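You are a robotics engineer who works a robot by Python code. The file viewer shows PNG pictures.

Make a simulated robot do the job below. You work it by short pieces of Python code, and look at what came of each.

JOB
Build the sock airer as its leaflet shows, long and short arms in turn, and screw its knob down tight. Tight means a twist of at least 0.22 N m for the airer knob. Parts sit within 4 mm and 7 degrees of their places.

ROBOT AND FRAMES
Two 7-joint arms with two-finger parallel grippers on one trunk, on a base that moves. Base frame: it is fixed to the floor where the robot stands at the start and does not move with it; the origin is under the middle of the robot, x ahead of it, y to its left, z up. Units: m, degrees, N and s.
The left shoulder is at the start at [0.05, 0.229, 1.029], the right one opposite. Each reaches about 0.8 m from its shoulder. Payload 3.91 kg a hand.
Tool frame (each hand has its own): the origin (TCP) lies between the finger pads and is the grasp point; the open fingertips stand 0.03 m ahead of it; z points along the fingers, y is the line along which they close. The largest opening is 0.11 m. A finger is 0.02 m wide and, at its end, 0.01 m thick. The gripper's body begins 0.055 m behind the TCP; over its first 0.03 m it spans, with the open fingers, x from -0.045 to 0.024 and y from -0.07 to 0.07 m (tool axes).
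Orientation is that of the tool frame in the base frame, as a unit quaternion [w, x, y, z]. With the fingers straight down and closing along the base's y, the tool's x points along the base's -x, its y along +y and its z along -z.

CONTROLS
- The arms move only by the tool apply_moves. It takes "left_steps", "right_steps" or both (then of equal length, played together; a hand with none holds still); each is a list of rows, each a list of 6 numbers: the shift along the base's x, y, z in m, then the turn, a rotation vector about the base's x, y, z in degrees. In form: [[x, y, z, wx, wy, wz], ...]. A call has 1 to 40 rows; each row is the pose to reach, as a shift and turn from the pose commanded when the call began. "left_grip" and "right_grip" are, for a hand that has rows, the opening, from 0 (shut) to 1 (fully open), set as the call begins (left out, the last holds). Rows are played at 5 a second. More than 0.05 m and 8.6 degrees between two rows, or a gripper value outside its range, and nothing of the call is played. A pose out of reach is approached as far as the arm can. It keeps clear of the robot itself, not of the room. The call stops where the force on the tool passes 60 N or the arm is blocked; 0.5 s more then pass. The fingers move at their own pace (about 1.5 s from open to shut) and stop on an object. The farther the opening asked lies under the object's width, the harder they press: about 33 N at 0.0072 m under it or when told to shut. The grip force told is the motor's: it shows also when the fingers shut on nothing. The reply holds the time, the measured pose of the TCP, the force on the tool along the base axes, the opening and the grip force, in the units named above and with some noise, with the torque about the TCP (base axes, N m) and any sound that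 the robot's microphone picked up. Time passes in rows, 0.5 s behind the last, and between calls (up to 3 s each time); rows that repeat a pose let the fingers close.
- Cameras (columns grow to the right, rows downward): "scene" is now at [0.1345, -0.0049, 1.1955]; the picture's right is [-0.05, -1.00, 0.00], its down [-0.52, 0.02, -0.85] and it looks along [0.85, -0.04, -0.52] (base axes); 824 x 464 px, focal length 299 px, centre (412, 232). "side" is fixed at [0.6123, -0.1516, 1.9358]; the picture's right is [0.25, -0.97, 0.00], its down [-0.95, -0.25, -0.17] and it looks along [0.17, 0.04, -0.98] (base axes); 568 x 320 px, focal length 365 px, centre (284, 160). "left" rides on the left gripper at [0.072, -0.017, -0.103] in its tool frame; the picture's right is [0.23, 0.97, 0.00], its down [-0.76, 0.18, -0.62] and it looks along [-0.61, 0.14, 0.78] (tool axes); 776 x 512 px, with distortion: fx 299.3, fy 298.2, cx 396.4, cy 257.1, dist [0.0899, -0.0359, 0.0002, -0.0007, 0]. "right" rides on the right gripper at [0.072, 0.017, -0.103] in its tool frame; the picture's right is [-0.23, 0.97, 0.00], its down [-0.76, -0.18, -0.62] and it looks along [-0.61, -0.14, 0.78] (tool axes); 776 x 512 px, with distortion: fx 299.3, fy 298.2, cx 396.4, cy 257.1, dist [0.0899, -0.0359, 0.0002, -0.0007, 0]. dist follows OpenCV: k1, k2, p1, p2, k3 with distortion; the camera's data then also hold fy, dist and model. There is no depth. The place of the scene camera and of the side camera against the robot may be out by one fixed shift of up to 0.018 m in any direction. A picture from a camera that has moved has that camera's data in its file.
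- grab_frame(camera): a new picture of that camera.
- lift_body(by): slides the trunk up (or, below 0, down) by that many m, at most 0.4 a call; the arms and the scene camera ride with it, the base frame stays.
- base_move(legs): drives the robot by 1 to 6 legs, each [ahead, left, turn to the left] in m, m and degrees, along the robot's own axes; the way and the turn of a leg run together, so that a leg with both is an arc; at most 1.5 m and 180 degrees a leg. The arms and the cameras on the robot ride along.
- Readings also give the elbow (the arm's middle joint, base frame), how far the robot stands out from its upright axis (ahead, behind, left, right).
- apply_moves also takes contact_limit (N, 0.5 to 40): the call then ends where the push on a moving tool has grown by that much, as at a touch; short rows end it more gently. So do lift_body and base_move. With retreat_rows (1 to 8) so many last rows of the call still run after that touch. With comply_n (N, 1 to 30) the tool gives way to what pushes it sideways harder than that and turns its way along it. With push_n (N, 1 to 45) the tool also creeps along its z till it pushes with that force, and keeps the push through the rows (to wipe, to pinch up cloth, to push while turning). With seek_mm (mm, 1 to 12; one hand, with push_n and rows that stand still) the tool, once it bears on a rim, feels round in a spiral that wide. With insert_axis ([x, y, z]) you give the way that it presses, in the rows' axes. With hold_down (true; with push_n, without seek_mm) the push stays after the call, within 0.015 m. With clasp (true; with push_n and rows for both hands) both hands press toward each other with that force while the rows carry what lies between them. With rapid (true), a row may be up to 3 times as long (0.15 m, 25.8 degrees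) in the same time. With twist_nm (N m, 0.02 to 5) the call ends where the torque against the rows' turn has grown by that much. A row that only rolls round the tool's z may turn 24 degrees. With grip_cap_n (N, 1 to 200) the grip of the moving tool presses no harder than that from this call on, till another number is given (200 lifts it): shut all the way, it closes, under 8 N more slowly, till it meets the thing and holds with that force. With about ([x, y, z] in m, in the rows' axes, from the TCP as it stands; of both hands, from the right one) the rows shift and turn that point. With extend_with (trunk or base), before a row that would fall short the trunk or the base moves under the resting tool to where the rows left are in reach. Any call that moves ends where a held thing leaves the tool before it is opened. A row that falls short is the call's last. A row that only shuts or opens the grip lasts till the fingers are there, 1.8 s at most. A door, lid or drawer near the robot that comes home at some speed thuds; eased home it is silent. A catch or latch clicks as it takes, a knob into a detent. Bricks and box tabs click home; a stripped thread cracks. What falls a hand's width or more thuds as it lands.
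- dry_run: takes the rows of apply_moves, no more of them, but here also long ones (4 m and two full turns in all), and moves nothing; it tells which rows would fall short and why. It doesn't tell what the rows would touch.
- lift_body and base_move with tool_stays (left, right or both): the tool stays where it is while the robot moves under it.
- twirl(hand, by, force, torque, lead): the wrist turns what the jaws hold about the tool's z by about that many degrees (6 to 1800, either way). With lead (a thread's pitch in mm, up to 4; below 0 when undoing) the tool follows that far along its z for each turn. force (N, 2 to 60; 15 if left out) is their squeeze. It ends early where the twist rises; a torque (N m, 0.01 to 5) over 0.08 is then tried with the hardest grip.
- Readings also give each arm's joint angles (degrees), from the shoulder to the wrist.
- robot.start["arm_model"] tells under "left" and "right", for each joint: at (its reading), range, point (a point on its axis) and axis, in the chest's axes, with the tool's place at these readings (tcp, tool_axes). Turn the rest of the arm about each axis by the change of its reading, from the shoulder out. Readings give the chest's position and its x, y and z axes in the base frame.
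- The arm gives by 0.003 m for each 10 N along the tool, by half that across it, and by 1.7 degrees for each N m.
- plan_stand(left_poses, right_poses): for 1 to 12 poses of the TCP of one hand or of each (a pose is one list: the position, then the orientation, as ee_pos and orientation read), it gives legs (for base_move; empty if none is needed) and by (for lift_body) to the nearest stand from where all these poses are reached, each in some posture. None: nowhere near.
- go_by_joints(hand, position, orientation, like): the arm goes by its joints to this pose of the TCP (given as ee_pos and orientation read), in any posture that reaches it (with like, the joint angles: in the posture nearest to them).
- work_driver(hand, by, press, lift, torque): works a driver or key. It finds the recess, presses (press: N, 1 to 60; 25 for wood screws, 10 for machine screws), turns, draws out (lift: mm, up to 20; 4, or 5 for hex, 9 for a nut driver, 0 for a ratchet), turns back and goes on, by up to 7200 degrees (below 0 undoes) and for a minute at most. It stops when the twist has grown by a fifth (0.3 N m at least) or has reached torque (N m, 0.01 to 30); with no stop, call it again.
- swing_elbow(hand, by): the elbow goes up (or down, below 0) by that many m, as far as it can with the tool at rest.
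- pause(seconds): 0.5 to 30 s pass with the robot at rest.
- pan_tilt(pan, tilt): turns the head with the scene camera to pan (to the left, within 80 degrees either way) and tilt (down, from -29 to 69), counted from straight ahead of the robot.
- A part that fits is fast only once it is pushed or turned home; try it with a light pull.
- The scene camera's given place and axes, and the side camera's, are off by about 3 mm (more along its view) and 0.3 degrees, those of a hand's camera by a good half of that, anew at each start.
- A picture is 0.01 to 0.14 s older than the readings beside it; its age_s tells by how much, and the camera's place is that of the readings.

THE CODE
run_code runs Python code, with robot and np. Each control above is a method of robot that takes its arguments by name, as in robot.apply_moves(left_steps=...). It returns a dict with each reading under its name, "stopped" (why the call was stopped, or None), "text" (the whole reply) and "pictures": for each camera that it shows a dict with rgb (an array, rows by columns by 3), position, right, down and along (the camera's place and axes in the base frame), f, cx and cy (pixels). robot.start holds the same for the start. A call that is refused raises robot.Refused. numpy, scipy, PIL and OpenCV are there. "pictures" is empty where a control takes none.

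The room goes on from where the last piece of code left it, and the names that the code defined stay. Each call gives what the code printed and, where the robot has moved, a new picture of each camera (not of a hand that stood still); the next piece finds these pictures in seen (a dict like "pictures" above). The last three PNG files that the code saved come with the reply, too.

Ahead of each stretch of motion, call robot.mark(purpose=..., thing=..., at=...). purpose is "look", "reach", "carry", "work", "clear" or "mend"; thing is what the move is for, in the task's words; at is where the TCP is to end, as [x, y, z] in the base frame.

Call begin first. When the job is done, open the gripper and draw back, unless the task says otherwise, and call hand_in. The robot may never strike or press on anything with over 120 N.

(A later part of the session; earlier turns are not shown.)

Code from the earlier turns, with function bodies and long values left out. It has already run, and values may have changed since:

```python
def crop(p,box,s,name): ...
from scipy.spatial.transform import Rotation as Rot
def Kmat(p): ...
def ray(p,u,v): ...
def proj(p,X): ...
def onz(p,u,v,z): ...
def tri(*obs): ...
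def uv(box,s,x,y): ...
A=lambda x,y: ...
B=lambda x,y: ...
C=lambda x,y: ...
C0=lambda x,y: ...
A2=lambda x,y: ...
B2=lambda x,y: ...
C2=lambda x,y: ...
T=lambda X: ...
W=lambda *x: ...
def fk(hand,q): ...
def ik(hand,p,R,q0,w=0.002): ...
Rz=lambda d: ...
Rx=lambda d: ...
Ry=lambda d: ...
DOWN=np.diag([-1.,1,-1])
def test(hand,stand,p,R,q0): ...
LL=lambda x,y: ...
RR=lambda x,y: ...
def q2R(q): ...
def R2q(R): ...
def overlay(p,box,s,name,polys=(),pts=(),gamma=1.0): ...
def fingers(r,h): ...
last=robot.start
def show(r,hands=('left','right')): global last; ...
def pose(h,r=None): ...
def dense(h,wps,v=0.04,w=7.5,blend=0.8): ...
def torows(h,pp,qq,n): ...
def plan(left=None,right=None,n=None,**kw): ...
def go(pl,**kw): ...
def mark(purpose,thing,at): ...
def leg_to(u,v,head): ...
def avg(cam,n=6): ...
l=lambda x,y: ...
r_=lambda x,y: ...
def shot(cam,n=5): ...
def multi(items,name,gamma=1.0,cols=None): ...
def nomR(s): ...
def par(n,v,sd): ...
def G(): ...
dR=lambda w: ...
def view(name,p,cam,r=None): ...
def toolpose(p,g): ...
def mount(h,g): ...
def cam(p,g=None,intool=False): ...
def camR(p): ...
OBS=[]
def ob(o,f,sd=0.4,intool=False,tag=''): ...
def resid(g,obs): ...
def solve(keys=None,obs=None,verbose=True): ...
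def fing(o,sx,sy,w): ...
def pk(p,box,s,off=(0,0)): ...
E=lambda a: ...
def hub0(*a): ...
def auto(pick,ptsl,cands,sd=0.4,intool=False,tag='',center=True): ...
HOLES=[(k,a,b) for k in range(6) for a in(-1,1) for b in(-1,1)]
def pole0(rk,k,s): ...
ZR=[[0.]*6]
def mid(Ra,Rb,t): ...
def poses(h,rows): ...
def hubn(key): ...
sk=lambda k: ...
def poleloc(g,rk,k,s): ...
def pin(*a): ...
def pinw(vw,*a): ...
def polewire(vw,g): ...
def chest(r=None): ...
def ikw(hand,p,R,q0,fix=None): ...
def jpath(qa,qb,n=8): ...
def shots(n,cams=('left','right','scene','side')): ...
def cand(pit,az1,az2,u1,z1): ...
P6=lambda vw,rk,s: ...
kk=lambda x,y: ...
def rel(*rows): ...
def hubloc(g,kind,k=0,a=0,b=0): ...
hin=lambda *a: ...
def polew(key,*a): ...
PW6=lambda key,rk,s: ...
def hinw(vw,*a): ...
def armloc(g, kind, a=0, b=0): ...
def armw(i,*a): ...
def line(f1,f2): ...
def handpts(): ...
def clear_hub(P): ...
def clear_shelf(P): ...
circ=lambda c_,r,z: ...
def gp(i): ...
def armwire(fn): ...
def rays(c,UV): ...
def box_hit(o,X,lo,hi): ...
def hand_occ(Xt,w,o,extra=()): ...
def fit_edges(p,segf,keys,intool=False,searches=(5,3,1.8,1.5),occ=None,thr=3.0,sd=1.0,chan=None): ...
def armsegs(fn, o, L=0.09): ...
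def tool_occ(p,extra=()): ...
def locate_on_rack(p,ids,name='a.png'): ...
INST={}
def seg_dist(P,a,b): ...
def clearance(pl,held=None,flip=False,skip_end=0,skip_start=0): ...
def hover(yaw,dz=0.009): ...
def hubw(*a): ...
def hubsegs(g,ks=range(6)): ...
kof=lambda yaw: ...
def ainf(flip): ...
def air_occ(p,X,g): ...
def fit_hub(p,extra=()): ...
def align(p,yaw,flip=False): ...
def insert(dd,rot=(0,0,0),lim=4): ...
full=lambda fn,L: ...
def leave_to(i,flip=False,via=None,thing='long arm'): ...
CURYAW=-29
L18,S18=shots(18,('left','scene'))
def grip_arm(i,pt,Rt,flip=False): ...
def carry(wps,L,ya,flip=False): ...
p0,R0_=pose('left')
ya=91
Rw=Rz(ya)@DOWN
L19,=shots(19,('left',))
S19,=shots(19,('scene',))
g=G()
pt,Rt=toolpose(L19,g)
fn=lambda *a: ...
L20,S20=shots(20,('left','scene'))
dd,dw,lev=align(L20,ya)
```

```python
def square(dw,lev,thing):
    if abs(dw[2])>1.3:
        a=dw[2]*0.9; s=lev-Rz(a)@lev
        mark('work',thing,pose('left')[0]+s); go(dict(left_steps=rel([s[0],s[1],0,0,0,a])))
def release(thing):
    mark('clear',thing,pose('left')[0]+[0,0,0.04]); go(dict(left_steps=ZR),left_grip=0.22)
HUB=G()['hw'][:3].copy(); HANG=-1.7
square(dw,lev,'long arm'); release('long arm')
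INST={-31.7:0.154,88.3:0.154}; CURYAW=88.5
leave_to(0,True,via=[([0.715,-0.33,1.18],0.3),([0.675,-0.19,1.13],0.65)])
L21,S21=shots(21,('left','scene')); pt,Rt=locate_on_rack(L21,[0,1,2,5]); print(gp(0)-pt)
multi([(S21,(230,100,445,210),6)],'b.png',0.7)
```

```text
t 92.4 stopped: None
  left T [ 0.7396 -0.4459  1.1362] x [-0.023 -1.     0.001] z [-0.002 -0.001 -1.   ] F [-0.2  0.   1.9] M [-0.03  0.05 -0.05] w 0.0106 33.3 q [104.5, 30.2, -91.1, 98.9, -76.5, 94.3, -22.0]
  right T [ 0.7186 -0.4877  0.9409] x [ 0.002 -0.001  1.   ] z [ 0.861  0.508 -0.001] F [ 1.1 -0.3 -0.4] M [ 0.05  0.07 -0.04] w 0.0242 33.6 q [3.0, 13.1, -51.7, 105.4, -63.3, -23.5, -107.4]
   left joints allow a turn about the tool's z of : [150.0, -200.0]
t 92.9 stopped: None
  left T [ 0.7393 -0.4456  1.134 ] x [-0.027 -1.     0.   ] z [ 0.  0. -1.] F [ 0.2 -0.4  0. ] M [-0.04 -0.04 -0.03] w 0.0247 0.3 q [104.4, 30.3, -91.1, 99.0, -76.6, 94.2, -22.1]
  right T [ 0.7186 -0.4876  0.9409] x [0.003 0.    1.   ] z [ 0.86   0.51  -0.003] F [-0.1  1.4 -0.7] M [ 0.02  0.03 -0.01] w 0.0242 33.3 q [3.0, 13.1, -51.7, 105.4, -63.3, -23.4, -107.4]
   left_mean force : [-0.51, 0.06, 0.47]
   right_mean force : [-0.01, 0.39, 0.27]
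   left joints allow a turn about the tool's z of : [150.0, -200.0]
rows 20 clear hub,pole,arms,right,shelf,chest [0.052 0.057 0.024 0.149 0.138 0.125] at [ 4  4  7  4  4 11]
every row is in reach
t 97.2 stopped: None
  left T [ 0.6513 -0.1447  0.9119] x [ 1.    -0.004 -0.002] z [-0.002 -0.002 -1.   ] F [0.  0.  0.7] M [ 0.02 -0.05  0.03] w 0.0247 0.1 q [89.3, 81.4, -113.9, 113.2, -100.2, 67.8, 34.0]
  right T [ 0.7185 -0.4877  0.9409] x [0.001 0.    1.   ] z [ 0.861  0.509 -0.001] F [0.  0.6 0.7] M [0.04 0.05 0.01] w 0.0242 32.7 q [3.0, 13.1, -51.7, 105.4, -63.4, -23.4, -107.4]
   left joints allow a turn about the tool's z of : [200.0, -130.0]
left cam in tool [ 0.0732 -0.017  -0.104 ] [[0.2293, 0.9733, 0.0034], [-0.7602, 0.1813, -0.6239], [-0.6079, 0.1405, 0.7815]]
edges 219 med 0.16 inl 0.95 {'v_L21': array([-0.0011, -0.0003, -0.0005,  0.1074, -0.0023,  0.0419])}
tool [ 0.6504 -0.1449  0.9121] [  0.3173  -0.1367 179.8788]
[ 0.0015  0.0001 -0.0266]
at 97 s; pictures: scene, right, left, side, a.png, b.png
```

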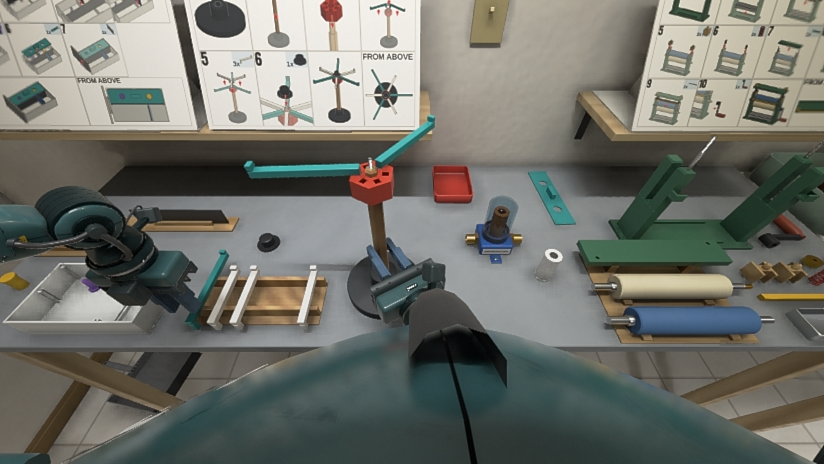

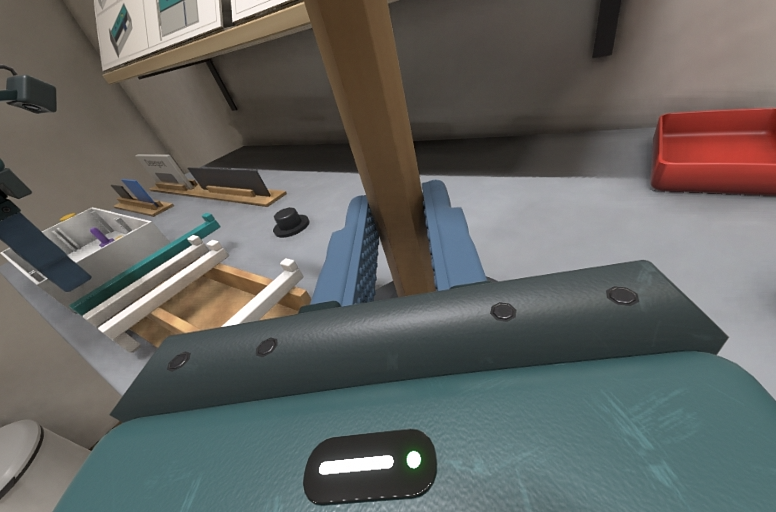

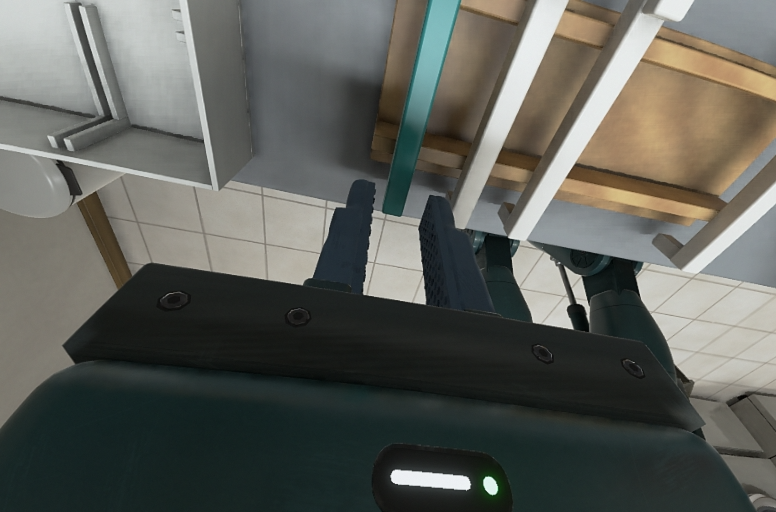

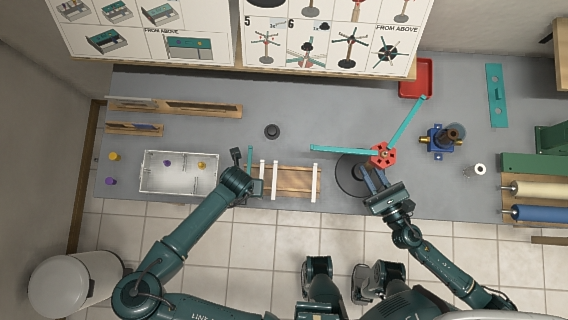

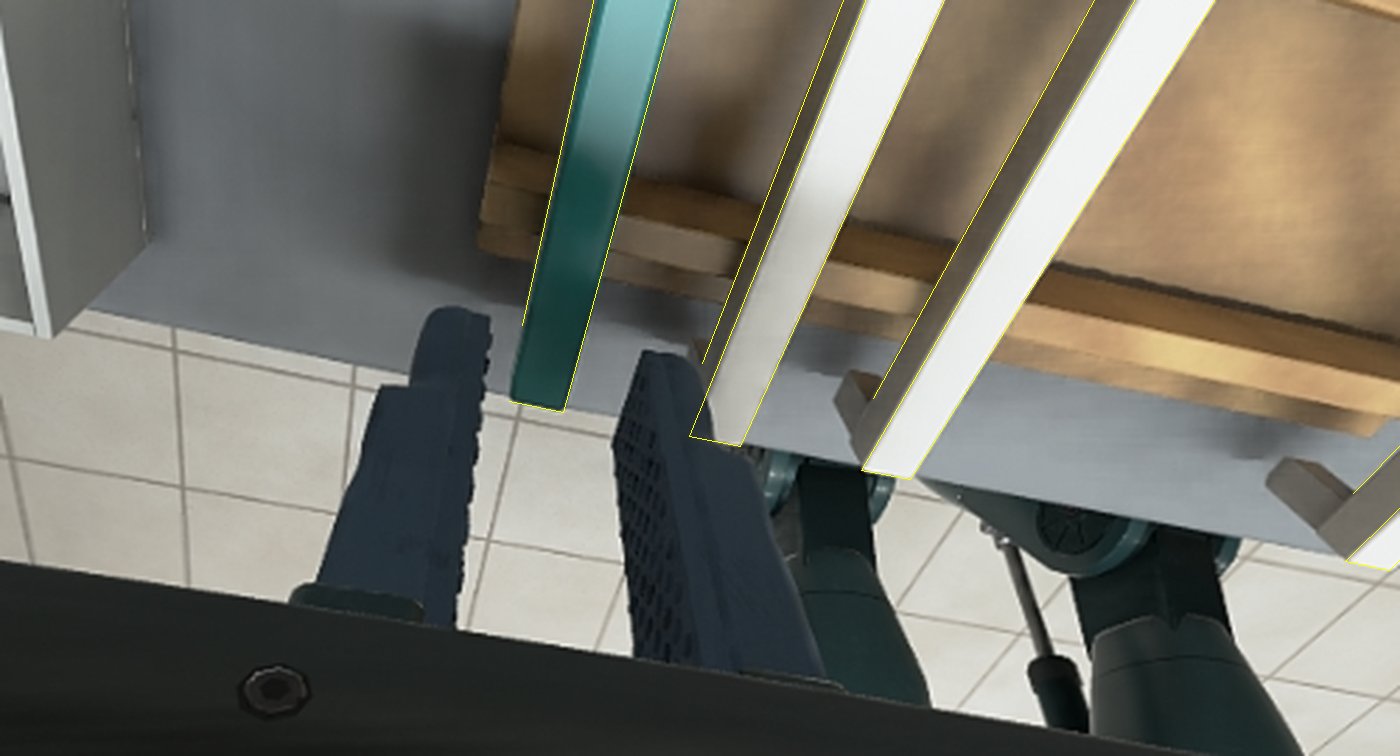

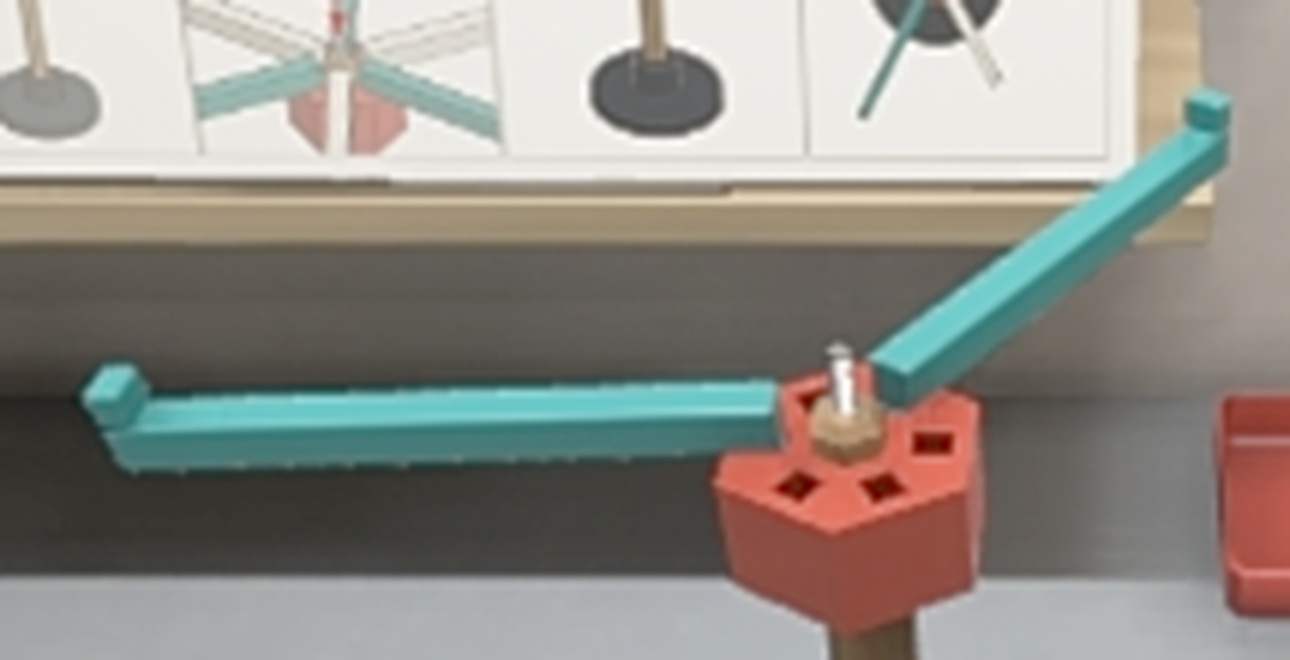

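```python
grip_arm(0,pt,Rt,True)
L22,=shots(22,('left',)); pt,Rt=locate_on_rack(L22,[1,2,5],'c.png'); g=G()
AIN=Rt.T@(armw(0,'t',0,0)(g)-pt); AROT=np.degrees(Rot.from_matrix(Rt.T@(Rz(180)@DOWN).T).as_rotvec()); print('root in tool',AIN,AROT)
p0,R0_=pose('left'); ya=208.3; Rw=Rz(ya-180)@DOWN
carry([(p0+[0,0,0.03],R0_,0.012),(p0+[0.005,-0.003,0.075],Rz(177)@DOWN,0.03),([0.675,-0.19,1.19],Rz(142)@DOWN),(hover(ya,0.04)+[-0.005,0.012,0],Rw,0.03),(hover(ya,0.007),Rw,0.014)],0.154,ya,True)
L23,S23=shots(23,('left','scene'))
multi([(L23,(250,130,560,320),4.4)],'a.png',0.7); multi([(S23,(345,145,415,210),15)],'b.png',0.7)
```

```text
t 98.6 stopped: None
  left T [ 0.6528 -0.1432  0.8848] x [1.    0.006 0.004] z [ 0.004 -0.    -1.   ] F [0.5 0.4 0.6] M [0.03 0.   0.01] w 0.0247 0.1 q [85.5, 79.3, -115.1, 110.5, -102.3, 62.6, 35.1]
  right T [ 0.7185 -0.4877  0.9409] x [0.001 0.    1.   ] z [ 0.861  0.509 -0.001] F [-0.9 -0.  -0.6] M [0.05 0.04 0.01] w 0.0242 32.7 q [3.0, 13.1, -51.7, 105.4, -63.4, -23.4, -107.4]
   left joints allow a turn about the tool's z of : [200.0, -130.0]
t 99.4 stopped: None
  left T [ 0.6528 -0.1433  0.8847] x [1.    0.006 0.004] z [ 0.004 -0.    -1.   ] F [-0.7  0.8  0.5] M [ 0.01 -0.    0.03] w 0.0108 33.6 q [85.5, 79.3, -115.1, 110.5, -102.3, 62.6, 35.1]
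  right T [ 0.7185 -0.4877  0.9409] x [ 0.002 -0.001  1.   ] z [ 0.861  0.508 -0.001] F [-0.4  0.7 -0.1] M [ 0.02  0.03 -0.01] w 0.0242 32.7 q [3.0, 13.1, -51.7, 105.4, -63.4, -23.4, -107.4]
   left_mean force : [0.1, -0.23, 0.0]
   right_mean force : [-0.66, 0.5, -0.3]
   left joints allow a turn about the tool's z of : [200.0, -130.0]
left cam in tool [ 0.0714 -0.0153 -0.1025] [[0.2279, 0.9737, -0.0004], [-0.7626, 0.1783, -0.6218], [-0.6054, 0.1421, 0.7832]]
edges 154 med 0.14 inl 1.0 {'v_L22': array([-0.0002,  0.0003, -0.0011,  0.0221, -0.0093, -0.0079])}
tool [ 0.6522 -0.1438  0.8835] [   0.4069   -0.0111 -179.6307]
root in tool [-0.0189  0.0009  0.0209] [ 0.0071 -0.2596  0.3688]
rows 30 clear hub,pole,arms,right,shelf,chest [0.007 0.009 0.019 0.08  0.156 0.114] at [29 27 27 29  7 25]
every row is in reach
t 105.9 stopped: None
  left T [ 0.7078 -0.4942  1.1636] x [-0.88  -0.475 -0.001] z [ 0.002 -0.002 -1.   ] F [ 0.  -0.3 -0.3] M [-0.02 -0.02  0.02] w 0.0108 33.0 q [104.2, 23.1, -84.3, 99.7, -75.2, 98.6, -73.0]
  right T [ 0.7185 -0.4877  0.9409] x [0.001 0.    1.   ] z [ 0.861  0.509 -0.001] F [ 0.6  0.3 -0.7] M [ 0.06  0.05 -0.02] w 0.0242 32.9 q [2.9, 13.1, -51.6, 105.3, -63.6, -23.3, -107.2]
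   left joints allow a turn about the tool's z of : [100.0, -280.0]
left cam in tool [ 0.0728 -0.0178 -0.104 ] [[0.2266, 0.974, -0.0023], [-0.7614, 0.1756, -0.6241], [-0.6075, 0.1431, 0.7813]]
at 106 s; pictures: scene, right, left, side, c.png, a.png, b.png
```

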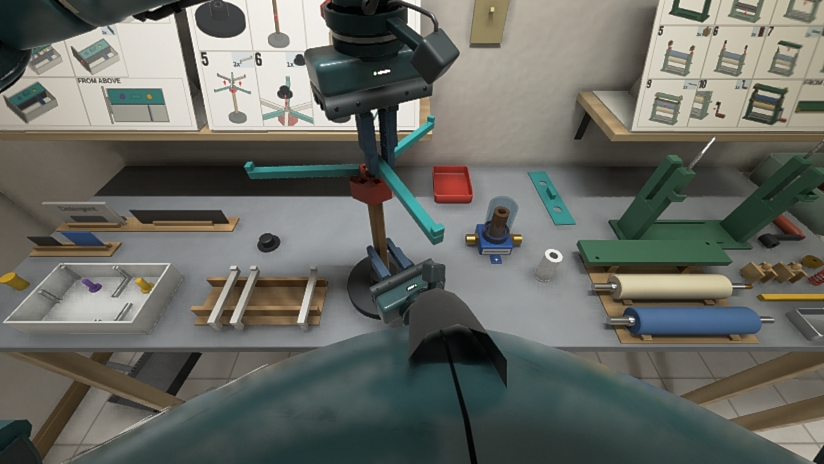

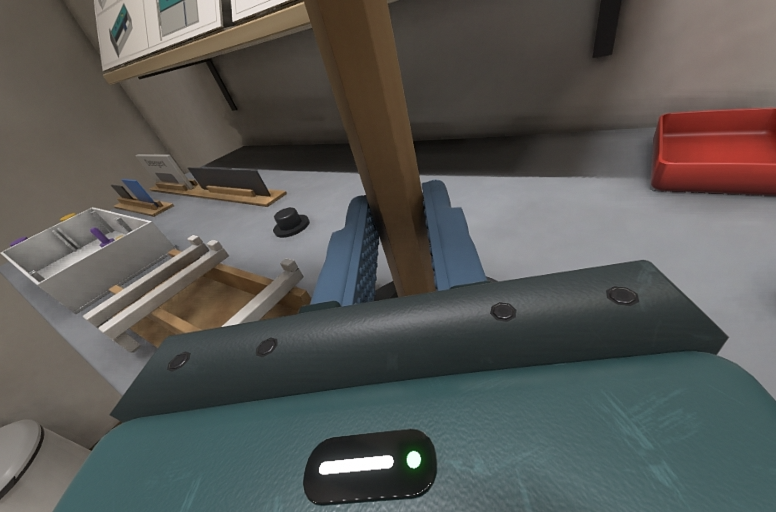

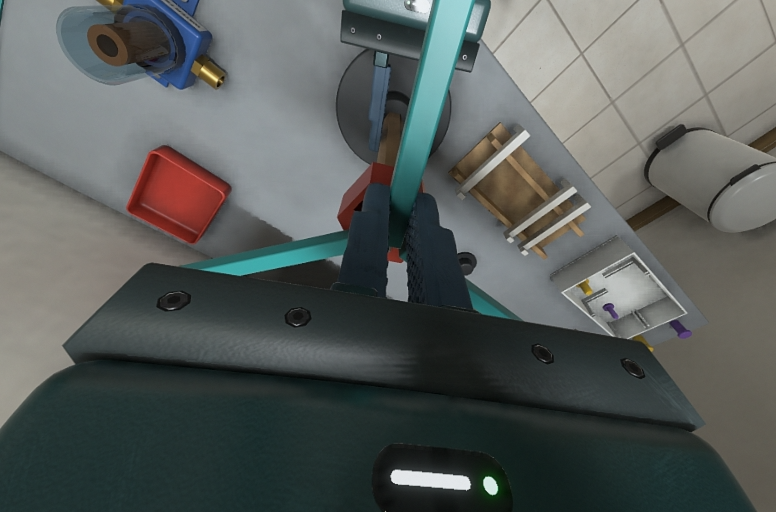

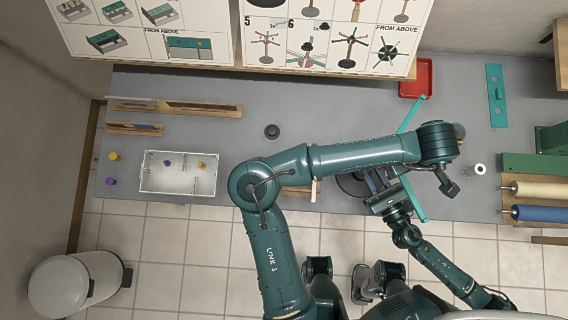

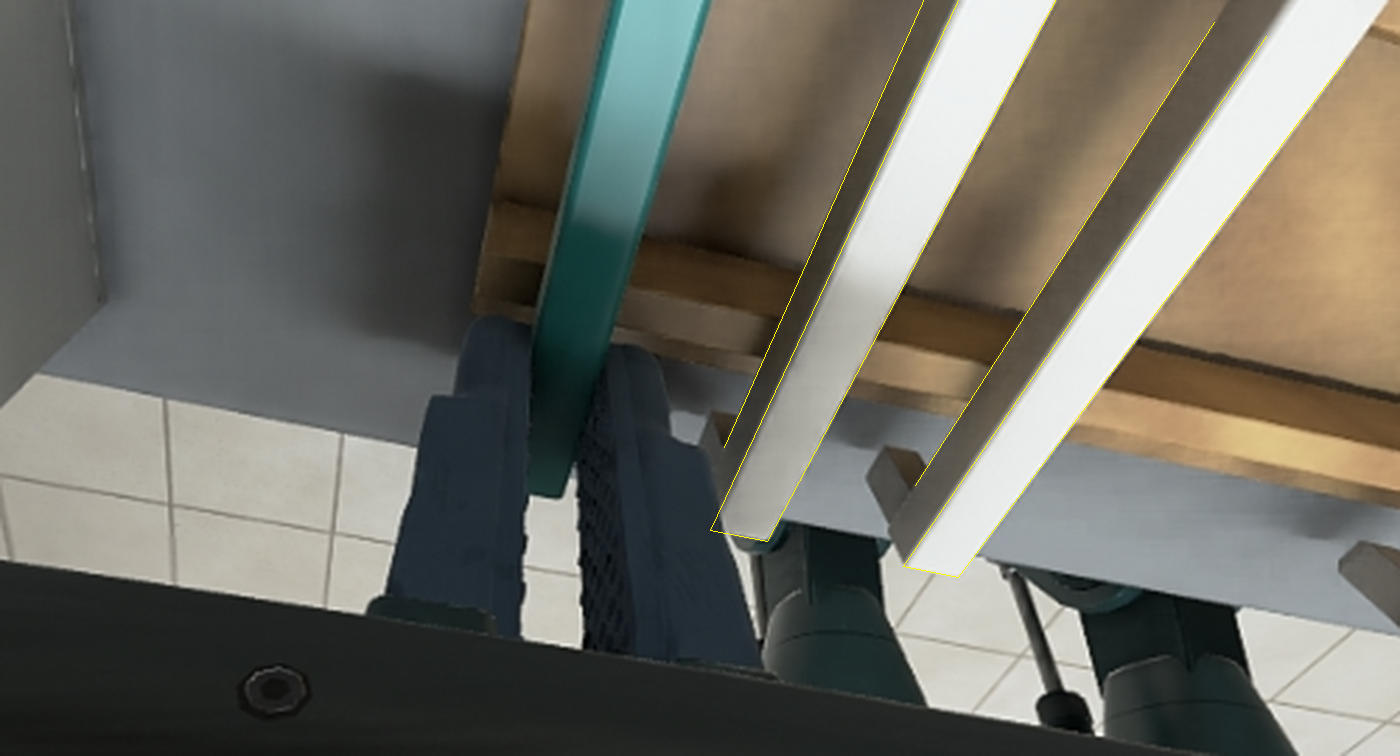

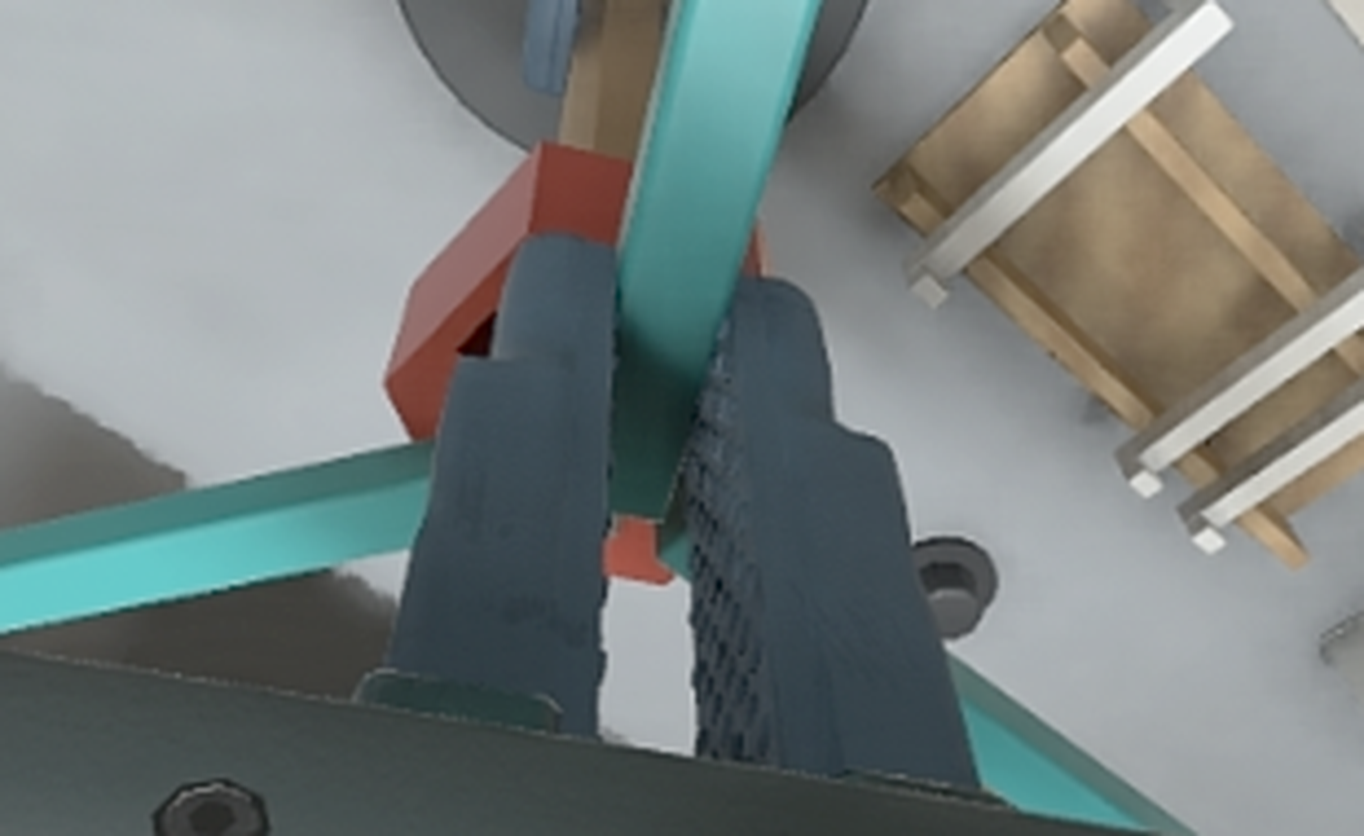

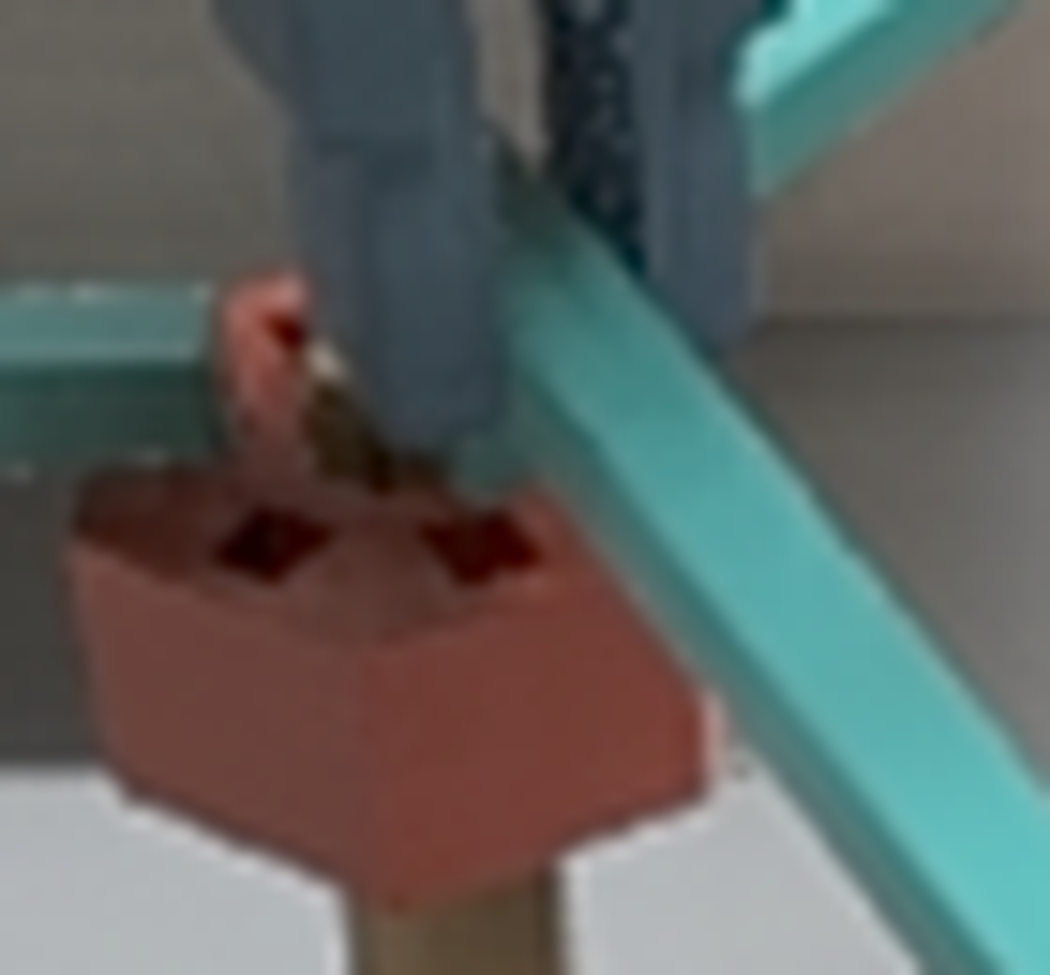

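```python
def align_flip(p,ya,picks,rootpick,box=(250,130),s=4.4):
    par('hw',[*HUB,0,0.45,HANG],np.array([.003,.003,.001,.25,.25,1.5])); n0=len(OBS); f=pk(p,box,s)
    cands=[hubw(kind,k) for kind in('top','bot') for k in range(6)]
    for kind,q in picks:
        auto(f,[q],[hubw(kind,k) for k in range(6)] if kind!='hole' else [hubw('hole',*x) for x in HOLES],0.35,center=False,tag=kind)
    par('ain',[AIN[0],0,AIN[2],0,AROT[1],0],np.array([.0005,.0002,.0005,.2,.2,.2])); af=ainf(True)
    ob(f(*rootpick),lambda g:np.array([af(g)('t',0.0003,-1),af(g)('t',0.0003,1)]),0.4,True,'root')
    obs_=OBS[n0:]; del OBS[n0:]; solve(['hw','ain'],obs_)
    g=G(); pt,Rt=toolpose(p,g); fn=af(g)
    peg=pt+Rt@fn('pb',0.5,0); hole=hubw('hole',kof(ya),0,0)(g)
    Rarm=Rt@dR(g['ain'][3:])@Rz(180)@DOWN; Rwant=dR(g['hw'][3:])@Rz(60*kof(ya)+30)
    dw=np.degrees(Rot.from_matrix(Rwant@Rarm.T).as_rotvec())
    overlay(cam(p),(320,140,470,290),7,'a.png',[np.array(s) for s in hubsegs(g)]+[np.array([hubw('bot',k)(g) for k in range(7)])],gamma=0.7)
    print('hole-peg',hole-peg,'rot',dw); return hole-peg,dw,peg-pt
dd,dw,lev=align_flip(L23,ya,[('bot',(541,141)),('bot',(411,285)),('bot',(761,222)),('top',(383,383)),('top',(670,587)),('hole',(457,349))],(637,517))
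```

```text
rms 6.18 [('L23', 'bot', array([-1.9, -7.5]))]
hw [ 0.7374 -0.4776  1.1018  0.0125  0.392  -1.7755] +- [0.0004 0.0002 0.0007 0.2235 0.2333 0.3903]
ain [-0.0188 -0.      0.021   0.0006 -0.2596 -0.0009] +- [0.0003 0.0002 0.0004 0.2    0.2    0.2   ]
hole-peg [-0.0002  0.001  -0.0105] rot [-0.0997  0.7568 -0.1297]
at 106 s; pictures: a.png
```

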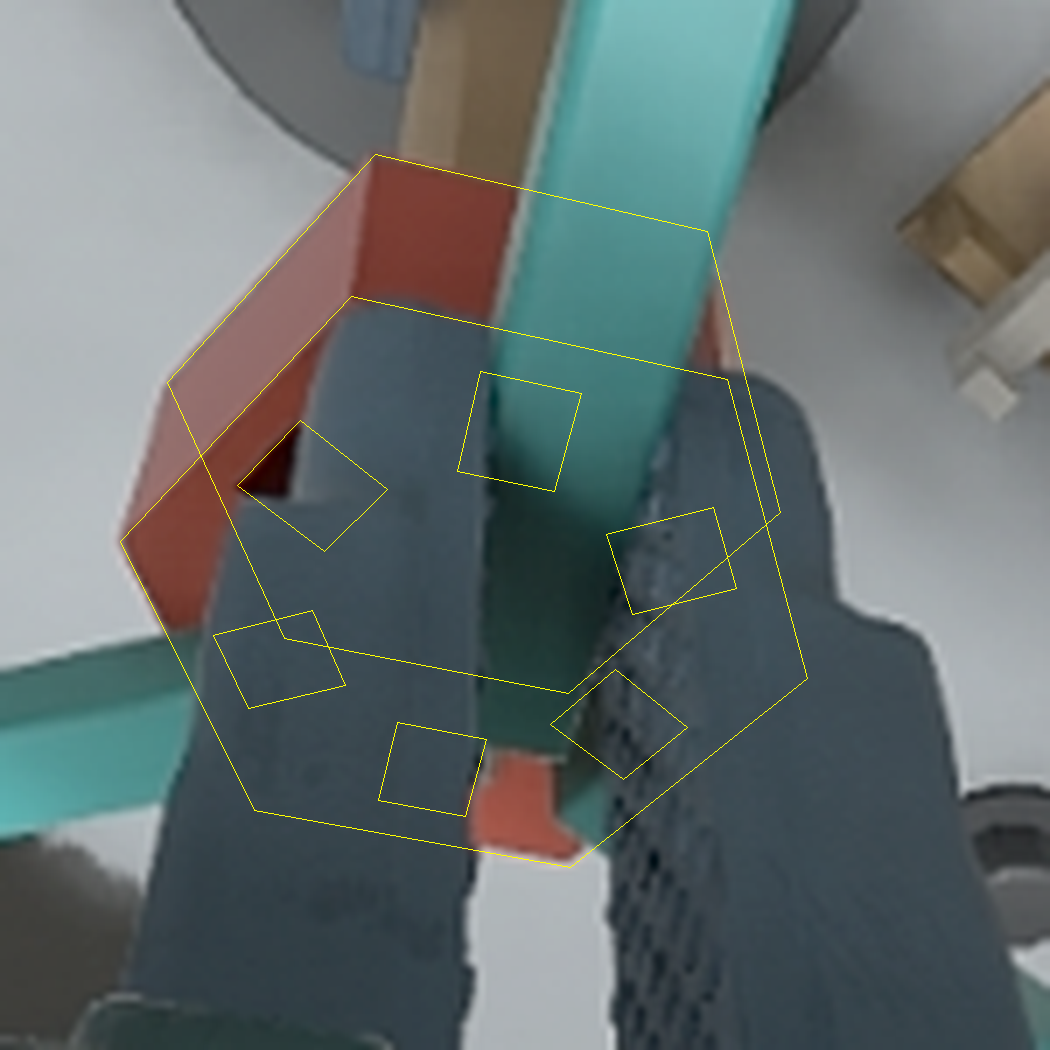

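```python
dd,dw,lev=align_flip(L23,ya,[('bot',(541,141)),('bot',(411,285)),('top',(383,383)),('top',(670,587)),('hole',(457,349))],(637,517))
insert(dd,lim=6)
L24,S24=shots(24,('left','scene'))
multi([(L24,(250,130,560,320),4.4)],'a.png',0.7); multi([(S24,(345,145,415,210),15)],'b.png',0.7)
```

```text
rms 0.61 []
hw [ 0.7373 -0.4777  1.1014 -0.0402  0.3271 -1.0889] +- [0.0003 0.0002 0.0006 0.2212 0.2378 0.2933]
ain [-0.0188 -0.      0.021   0.0006 -0.2596 -0.0009] +- [0.0003 0.0002 0.0004 0.2    0.2    0.2   ]
hole-peg [-0.0001  0.0007 -0.0109] rot [-0.1555  0.692   0.5567]
t 109.0 stopped: stopped in row 13 (left hand): the force on the tool changed by as much as was asked; the commanded pose now lies on the row's line, as far along as the tool got
  left T [ 0.7089 -0.4938  1.1359] x [-0.88  -0.475  0.001] z [ 0.    -0.002 -1.   ] F [-0.7 -0.4  1.1] M [-0.01 -0.01  0.03] w 0.0108 33.1 q [101.3, 23.7, -86.0, 101.5, -78.2, 96.1, -72.6]
  right T [ 0.7187 -0.4875  0.9409] x [0.004 0.001 1.   ] z [ 0.861  0.509 -0.004] F [0.7 1.9 0.5] M [-0.06  0.11  0.01] w 0.0242 32.6 q [3.0, 13.1, -51.7, 105.3, -63.2, -23.4, -107.5]
   left joints allow a turn about the tool's z of : [100.0, -280.0]
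   stopped in row 13 (left hand) : the force on the tool changed by as much as was asked; the commanded pose now lies on the row's line, as far along as the tool got
went 0.027700000000000058 of 0.03126816166904914
left cam in tool [ 0.074 -0.017 -0.102] [[0.2276, 0.9738, -0.0], [-0.7609, 0.1778, -0.6241], [-0.6077, 0.142, 0.7814]]
at 109 s; pictures: scene, right, left, side, a.png, b.png
```

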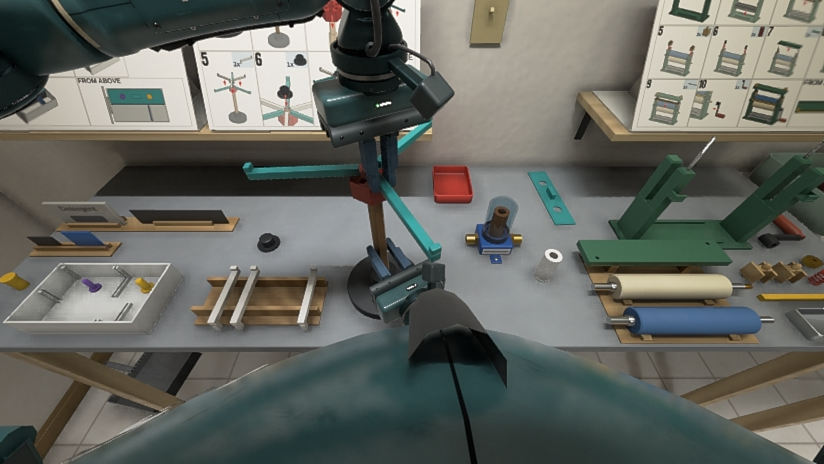

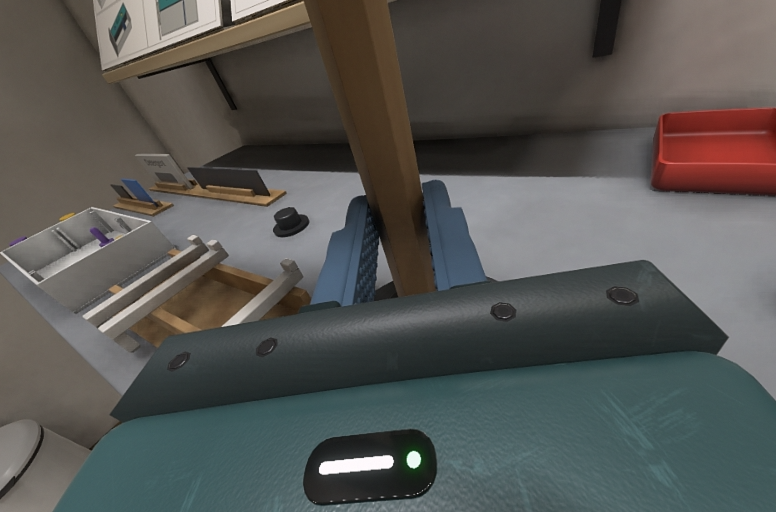

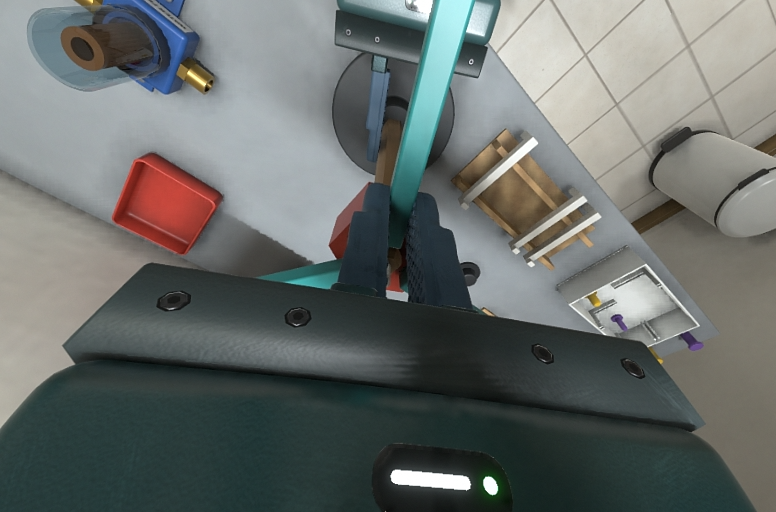

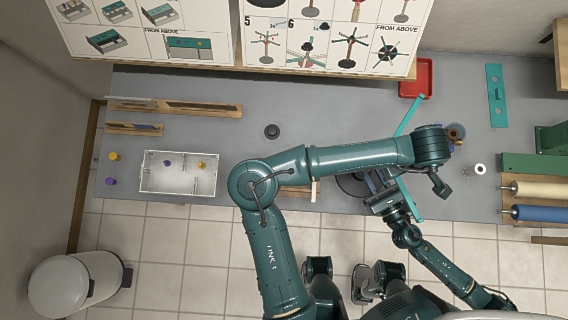

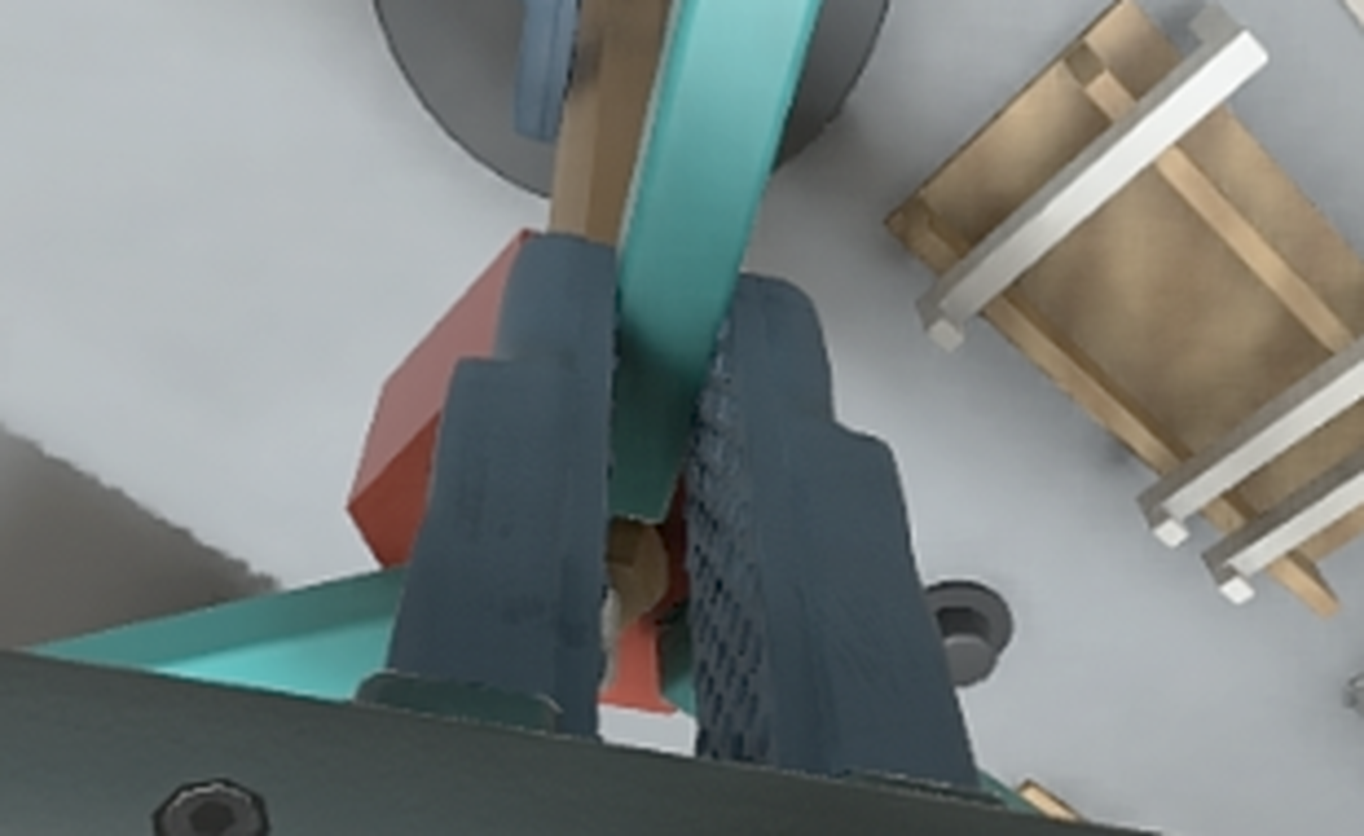

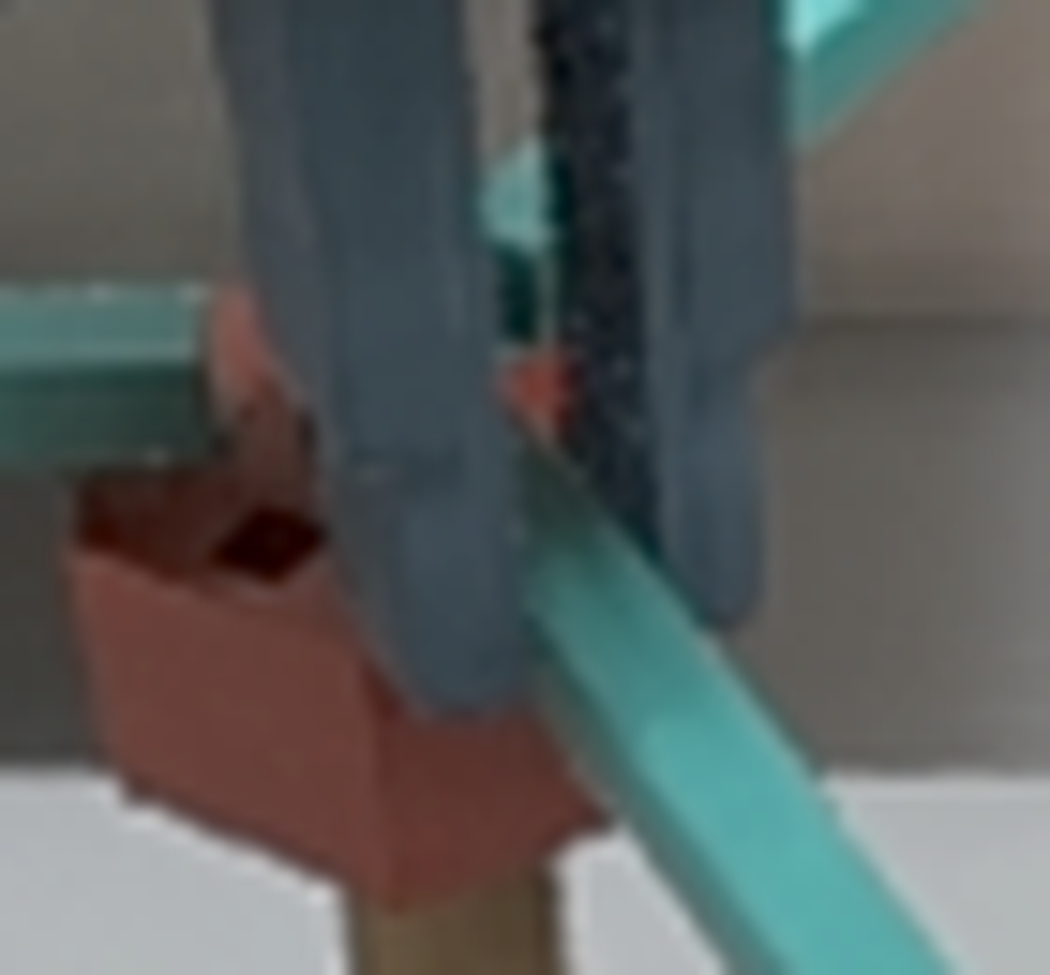

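```python
dd,dw,lev=align_flip(L24,ya,[('bot',(523,228)),('bot',(383,386)),('top',(346,510)),('top',(674,714))],(637,517))
square(dw,lev,'long arm'); release('long arm')
INST[208.5]=0.154; CURYAW=28.5; HANG=-1.2
leave_to(5,False,via=[([0.668,-0.40,1.18],0.5),([0.648,-0.34,1.11],0.95)],thing='short arm')
L25,S25=shots(25,('left','scene')); pt,Rt=locate_on_rack(L25,[1,2,5]); print(gp(5)-pt)
multi([(S25,(230,100,465,270),5.5)],'b.png',0.7)
```

```text
rms 0.59 []
hw [ 0.7384 -0.4771  1.1013 -0.0639  0.3713  0.1102] +- [0.0003 0.0002 0.0005 0.2268 0.2407 0.2905]
ain [-0.0188 -0.      0.021   0.0006 -0.2596 -0.0009] +- [0.0003 0.0002 0.0004 0.2    0.2    0.2   ]
hole-peg [0.0008 0.0006 0.0178] rot [-0.1149  0.6648  1.7256]
t 109.5 stopped: None
  left T [ 0.7087 -0.4939  1.1358] x [-0.87  -0.493  0.002] z [-0.002 -0.    -1.   ] F [-0.5 -0.8  2.4] M [-0.03  0.01  0.  ] w 0.0108 32.8 q [101.3, 23.7, -86.1, 101.5, -78.2, 96.0, -71.3]
  right T [ 0.7186 -0.4876  0.9409] x [-0.  0.  1.] z [ 0.859  0.512 -0.   ] F [ 0.5  1.2 -0.1] M [ 0.04 -0.02  0.02] w 0.0242 32.8 q [3.0, 13.1, -51.7, 105.3, -63.5, -23.3, -107.3]
   left joints allow a turn about the tool's z of : [100.0, -280.0]
t 110.1 stopped: None
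  left T [ 0.7082 -0.4929  1.1316] x [-0.869 -0.495 -0.002] z [ 0.002  0.    -1.   ] F [-0.7 -0.7 -0.6] M [0.01 0.02 0.01] w 0.0237 0.1 q [101.2, 23.7, -86.2, 101.6, -78.3, 95.9, -71.1]
  right T [ 0.7185 -0.4877  0.9409] x [ 0.002 -0.001  1.   ] z [ 0.86   0.51  -0.001] F [-0.2  1.2 -0.7] M [0.05 0.02 0.03] w 0.0242 33.4 q [2.9, 13.0, -51.6, 105.3, -63.7, -23.2, -107.2]
   left_mean force : [0.02, -0.02, 1.11]
   right_mean force : [0.06, 0.92, 0.48]
   left joints allow a turn about the tool's z of : [100.0, -280.0]
rows 17 clear hub,pole,arms,right,shelf,chest [0.04  0.029 0.031 0.028 0.187 0.069] at [12  4  4 16  4  9]
every row is in reach
t 113.8 stopped: None
  left T [ 0.6528 -0.3405  0.9163] x [-1.     0.002  0.006] z [-0.006  0.001 -1.   ] F [ 0.  -0.3  0. ] M [-0.01 -0.04  0.01] w 0.0237 0.0 q [73.7, 54.1, -96.6, 121.4, -108.5, 78.5, -110.0]
  right T [ 0.7185 -0.4877  0.9409] x [ 0.002 -0.001  1.   ] z [ 0.861  0.508 -0.001] F [-0.6  0.1 -0.2] M [0.03 0.01 0.01] w 0.0242 33.7 q [2.9, 13.0, -51.6, 105.3, -63.7, -23.2, -107.2]
   left joints allow a turn about the tool's z of : [60.0, -290.0]
left cam in tool [ 0.0718 -0.0164 -0.1026] [[0.2284, 0.9736, 0.0016], [-0.76, 0.1793, -0.6246], [-0.6084, 0.1415, 0.7809]]
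edges 234 med 0.13 inl 0.98 {'v_L25': array([ 0.0004,  0.0012, -0.0013, -0.0103, -0.0181,  0.0281])}
tool [ 0.6536 -0.3391  0.9151] [-0.0035  0.2312 -0.0484]
[-0.0015 -0.0003 -0.0296]
at 114 s; pictures: scene, right, left, side, a.png, b.png
```

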